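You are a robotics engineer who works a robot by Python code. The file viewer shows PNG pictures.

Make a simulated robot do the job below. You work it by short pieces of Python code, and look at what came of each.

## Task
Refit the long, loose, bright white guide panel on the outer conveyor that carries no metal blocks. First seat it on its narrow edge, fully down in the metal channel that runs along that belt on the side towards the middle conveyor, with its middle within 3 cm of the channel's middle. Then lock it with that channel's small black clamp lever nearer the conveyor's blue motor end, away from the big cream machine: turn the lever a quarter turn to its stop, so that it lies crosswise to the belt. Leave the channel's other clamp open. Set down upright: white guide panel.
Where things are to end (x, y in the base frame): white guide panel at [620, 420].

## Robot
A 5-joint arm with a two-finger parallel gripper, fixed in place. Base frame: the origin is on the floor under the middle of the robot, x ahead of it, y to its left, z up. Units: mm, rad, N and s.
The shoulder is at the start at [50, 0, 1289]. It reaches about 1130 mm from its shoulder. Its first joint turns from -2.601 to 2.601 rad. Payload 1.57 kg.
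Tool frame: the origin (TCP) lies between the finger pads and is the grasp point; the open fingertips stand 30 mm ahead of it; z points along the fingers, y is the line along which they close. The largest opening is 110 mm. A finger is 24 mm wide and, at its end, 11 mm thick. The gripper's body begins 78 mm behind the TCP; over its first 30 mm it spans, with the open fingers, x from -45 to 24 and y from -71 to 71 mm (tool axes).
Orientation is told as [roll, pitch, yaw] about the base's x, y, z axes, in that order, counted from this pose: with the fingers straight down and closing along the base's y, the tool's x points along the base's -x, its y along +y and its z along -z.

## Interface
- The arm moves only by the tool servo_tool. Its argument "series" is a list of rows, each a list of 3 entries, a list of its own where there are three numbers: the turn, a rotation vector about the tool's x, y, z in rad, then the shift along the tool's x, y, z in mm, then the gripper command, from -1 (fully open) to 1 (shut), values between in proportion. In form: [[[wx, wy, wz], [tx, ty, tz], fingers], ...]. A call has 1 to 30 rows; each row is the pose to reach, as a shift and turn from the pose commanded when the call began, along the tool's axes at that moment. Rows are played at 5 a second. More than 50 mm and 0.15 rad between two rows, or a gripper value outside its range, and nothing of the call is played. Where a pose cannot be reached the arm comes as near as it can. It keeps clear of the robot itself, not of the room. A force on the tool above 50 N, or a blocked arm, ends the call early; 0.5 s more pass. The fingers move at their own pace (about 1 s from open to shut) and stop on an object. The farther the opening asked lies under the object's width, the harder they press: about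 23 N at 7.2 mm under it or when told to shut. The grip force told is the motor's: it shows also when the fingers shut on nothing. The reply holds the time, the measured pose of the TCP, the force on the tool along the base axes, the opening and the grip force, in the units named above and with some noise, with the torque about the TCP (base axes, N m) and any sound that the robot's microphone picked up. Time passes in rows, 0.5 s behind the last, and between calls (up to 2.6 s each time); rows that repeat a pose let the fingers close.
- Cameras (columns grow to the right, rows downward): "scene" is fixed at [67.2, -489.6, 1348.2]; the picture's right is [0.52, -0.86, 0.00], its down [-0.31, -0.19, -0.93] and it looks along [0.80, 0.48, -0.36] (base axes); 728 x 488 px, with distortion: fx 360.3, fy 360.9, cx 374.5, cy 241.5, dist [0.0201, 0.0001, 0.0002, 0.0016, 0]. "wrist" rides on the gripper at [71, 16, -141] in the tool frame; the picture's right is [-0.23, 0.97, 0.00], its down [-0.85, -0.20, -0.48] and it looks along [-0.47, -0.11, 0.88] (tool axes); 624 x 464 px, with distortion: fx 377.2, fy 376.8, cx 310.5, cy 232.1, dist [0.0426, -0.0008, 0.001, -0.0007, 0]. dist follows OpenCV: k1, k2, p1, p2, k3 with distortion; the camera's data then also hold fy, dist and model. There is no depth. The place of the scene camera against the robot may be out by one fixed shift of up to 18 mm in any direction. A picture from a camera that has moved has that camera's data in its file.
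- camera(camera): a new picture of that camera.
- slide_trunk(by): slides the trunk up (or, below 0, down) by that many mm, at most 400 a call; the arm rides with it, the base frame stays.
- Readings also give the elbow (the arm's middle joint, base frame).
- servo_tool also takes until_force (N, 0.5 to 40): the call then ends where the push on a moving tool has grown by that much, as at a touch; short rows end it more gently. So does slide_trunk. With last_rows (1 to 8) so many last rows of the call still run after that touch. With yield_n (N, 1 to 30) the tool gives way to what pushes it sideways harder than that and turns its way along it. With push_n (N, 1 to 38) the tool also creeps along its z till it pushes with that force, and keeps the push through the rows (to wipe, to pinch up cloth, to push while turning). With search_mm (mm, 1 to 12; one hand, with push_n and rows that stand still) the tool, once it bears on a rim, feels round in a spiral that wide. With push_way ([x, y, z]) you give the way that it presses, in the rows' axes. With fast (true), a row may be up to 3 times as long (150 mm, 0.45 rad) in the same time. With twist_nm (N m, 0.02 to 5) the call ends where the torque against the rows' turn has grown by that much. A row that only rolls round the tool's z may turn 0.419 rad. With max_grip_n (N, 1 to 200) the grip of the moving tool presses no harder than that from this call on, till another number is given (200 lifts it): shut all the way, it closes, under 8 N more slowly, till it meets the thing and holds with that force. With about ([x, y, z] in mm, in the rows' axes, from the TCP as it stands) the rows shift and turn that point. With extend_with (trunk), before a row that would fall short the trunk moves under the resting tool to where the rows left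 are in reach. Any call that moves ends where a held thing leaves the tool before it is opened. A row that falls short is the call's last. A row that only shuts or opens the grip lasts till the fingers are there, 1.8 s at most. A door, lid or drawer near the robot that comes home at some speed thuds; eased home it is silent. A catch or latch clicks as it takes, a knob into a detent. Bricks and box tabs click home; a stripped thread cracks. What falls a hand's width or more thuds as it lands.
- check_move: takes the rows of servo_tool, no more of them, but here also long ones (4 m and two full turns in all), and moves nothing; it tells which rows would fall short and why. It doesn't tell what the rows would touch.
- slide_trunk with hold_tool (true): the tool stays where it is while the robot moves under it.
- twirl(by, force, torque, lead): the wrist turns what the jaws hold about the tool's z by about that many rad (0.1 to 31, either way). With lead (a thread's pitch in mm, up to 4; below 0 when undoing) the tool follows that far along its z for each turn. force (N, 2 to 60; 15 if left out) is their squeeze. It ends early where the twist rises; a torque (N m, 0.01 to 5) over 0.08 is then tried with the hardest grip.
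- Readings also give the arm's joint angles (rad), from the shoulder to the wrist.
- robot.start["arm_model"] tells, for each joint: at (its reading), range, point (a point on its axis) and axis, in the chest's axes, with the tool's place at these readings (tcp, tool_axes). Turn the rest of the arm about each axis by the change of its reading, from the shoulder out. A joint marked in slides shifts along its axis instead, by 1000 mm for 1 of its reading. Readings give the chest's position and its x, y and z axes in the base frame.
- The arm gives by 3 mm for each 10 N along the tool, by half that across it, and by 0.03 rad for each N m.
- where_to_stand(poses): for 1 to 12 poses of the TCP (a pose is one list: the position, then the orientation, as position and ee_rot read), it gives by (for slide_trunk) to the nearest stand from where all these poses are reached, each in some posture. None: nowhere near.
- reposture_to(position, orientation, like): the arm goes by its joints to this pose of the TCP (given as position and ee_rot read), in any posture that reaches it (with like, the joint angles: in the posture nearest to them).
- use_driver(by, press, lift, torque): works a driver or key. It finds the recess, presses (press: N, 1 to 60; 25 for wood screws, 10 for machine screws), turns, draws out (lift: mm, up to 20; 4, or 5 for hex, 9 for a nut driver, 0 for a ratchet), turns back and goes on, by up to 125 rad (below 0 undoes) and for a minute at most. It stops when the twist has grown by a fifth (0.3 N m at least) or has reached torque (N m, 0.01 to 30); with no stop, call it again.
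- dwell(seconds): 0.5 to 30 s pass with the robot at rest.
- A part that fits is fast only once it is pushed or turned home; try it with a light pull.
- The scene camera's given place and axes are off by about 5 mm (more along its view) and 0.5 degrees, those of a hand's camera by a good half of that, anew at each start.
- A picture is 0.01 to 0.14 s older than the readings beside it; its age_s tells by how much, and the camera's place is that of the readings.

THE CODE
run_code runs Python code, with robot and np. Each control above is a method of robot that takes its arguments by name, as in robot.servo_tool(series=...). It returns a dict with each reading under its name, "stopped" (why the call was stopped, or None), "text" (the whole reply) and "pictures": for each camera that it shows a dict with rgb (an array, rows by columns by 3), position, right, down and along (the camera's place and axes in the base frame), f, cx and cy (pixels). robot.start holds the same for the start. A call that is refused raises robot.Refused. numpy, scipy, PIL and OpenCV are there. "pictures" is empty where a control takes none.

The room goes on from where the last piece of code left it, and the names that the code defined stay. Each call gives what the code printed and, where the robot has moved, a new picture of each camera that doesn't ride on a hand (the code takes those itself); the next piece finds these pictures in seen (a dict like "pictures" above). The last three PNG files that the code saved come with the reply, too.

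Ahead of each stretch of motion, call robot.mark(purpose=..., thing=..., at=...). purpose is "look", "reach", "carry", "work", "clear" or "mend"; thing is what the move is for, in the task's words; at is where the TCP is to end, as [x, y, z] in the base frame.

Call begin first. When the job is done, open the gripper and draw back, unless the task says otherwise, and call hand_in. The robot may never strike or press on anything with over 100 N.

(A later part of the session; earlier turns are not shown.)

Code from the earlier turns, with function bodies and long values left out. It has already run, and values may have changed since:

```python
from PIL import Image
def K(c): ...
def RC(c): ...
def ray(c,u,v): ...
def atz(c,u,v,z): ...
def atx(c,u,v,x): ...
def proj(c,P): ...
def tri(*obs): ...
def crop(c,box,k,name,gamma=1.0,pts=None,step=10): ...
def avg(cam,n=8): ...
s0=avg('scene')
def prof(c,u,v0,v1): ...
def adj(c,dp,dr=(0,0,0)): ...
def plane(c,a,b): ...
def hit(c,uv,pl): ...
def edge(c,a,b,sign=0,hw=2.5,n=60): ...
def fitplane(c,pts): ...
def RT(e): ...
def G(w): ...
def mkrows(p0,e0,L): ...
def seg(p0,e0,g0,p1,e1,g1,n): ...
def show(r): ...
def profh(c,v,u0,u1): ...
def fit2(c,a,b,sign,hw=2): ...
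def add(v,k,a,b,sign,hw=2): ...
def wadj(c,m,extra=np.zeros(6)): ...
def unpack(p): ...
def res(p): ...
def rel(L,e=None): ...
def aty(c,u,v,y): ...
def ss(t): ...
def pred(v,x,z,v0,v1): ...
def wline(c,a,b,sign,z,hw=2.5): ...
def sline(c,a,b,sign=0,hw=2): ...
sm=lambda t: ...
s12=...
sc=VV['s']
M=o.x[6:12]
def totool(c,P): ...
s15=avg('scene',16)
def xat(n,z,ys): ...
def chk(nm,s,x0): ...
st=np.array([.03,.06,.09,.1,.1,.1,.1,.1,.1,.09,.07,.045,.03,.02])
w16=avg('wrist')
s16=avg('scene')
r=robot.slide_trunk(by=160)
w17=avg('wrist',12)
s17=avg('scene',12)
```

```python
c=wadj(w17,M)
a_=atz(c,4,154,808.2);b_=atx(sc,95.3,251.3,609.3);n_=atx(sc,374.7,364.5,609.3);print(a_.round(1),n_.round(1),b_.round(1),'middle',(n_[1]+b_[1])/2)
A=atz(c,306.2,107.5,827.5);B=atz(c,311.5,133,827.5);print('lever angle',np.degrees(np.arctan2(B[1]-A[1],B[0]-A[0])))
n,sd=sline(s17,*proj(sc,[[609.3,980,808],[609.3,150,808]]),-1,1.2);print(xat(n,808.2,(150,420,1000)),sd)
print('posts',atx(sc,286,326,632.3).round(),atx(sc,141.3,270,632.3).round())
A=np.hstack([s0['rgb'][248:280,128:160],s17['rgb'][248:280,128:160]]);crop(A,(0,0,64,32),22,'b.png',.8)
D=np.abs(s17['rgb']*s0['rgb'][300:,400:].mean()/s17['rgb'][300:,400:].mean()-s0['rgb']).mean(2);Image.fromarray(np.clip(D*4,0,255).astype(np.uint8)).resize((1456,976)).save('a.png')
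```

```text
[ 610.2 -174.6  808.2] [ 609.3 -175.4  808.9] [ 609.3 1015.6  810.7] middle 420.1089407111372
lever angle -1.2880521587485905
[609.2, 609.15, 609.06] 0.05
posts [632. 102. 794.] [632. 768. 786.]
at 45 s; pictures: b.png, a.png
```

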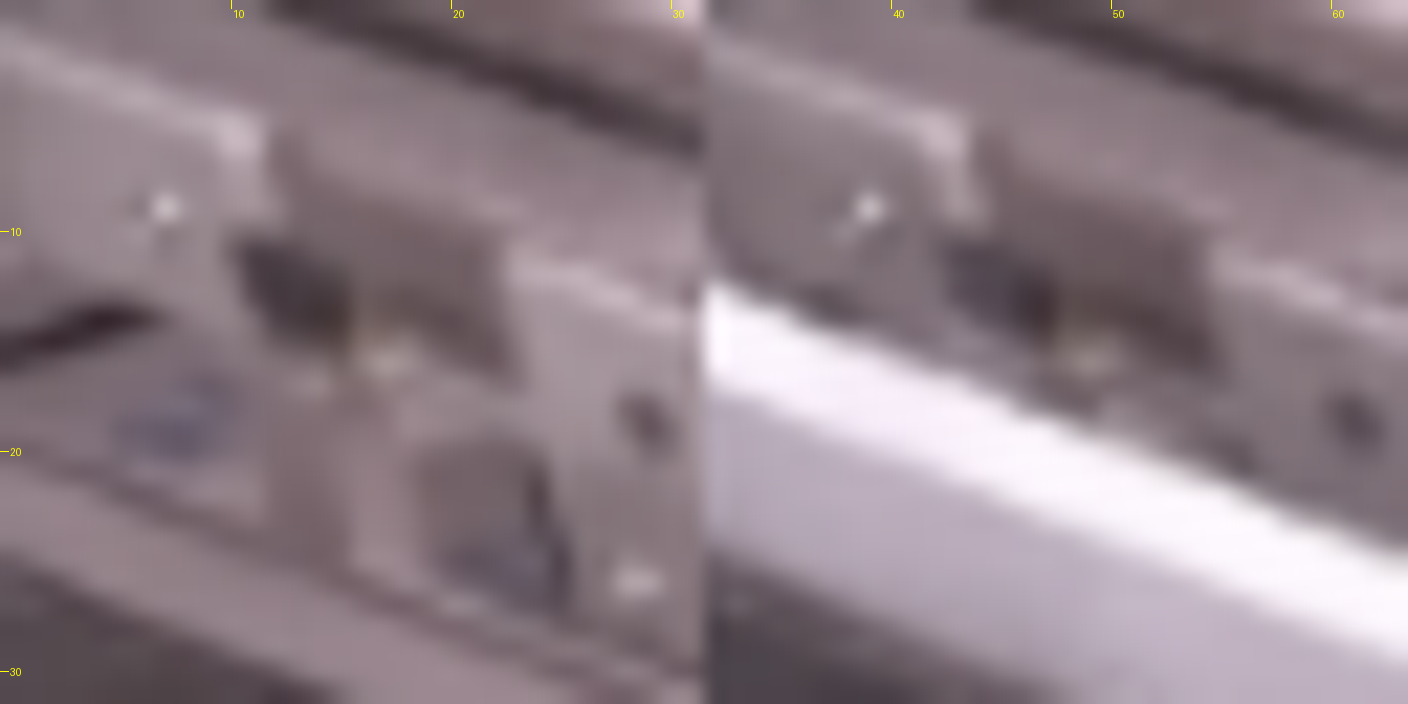

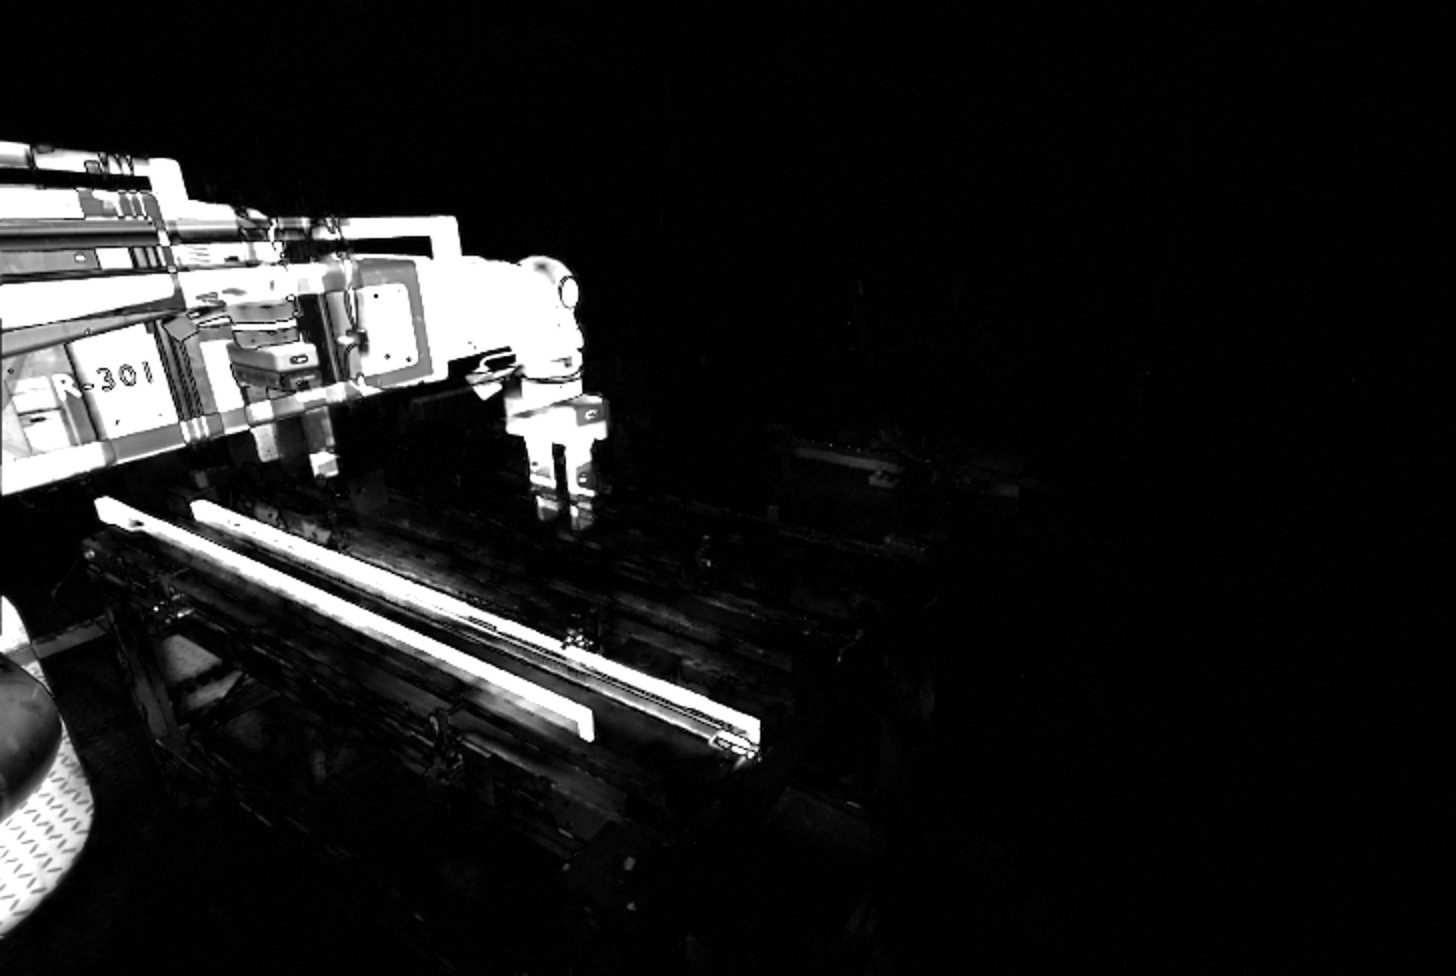

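Request:
hand_in()

```text
Handed in.
```

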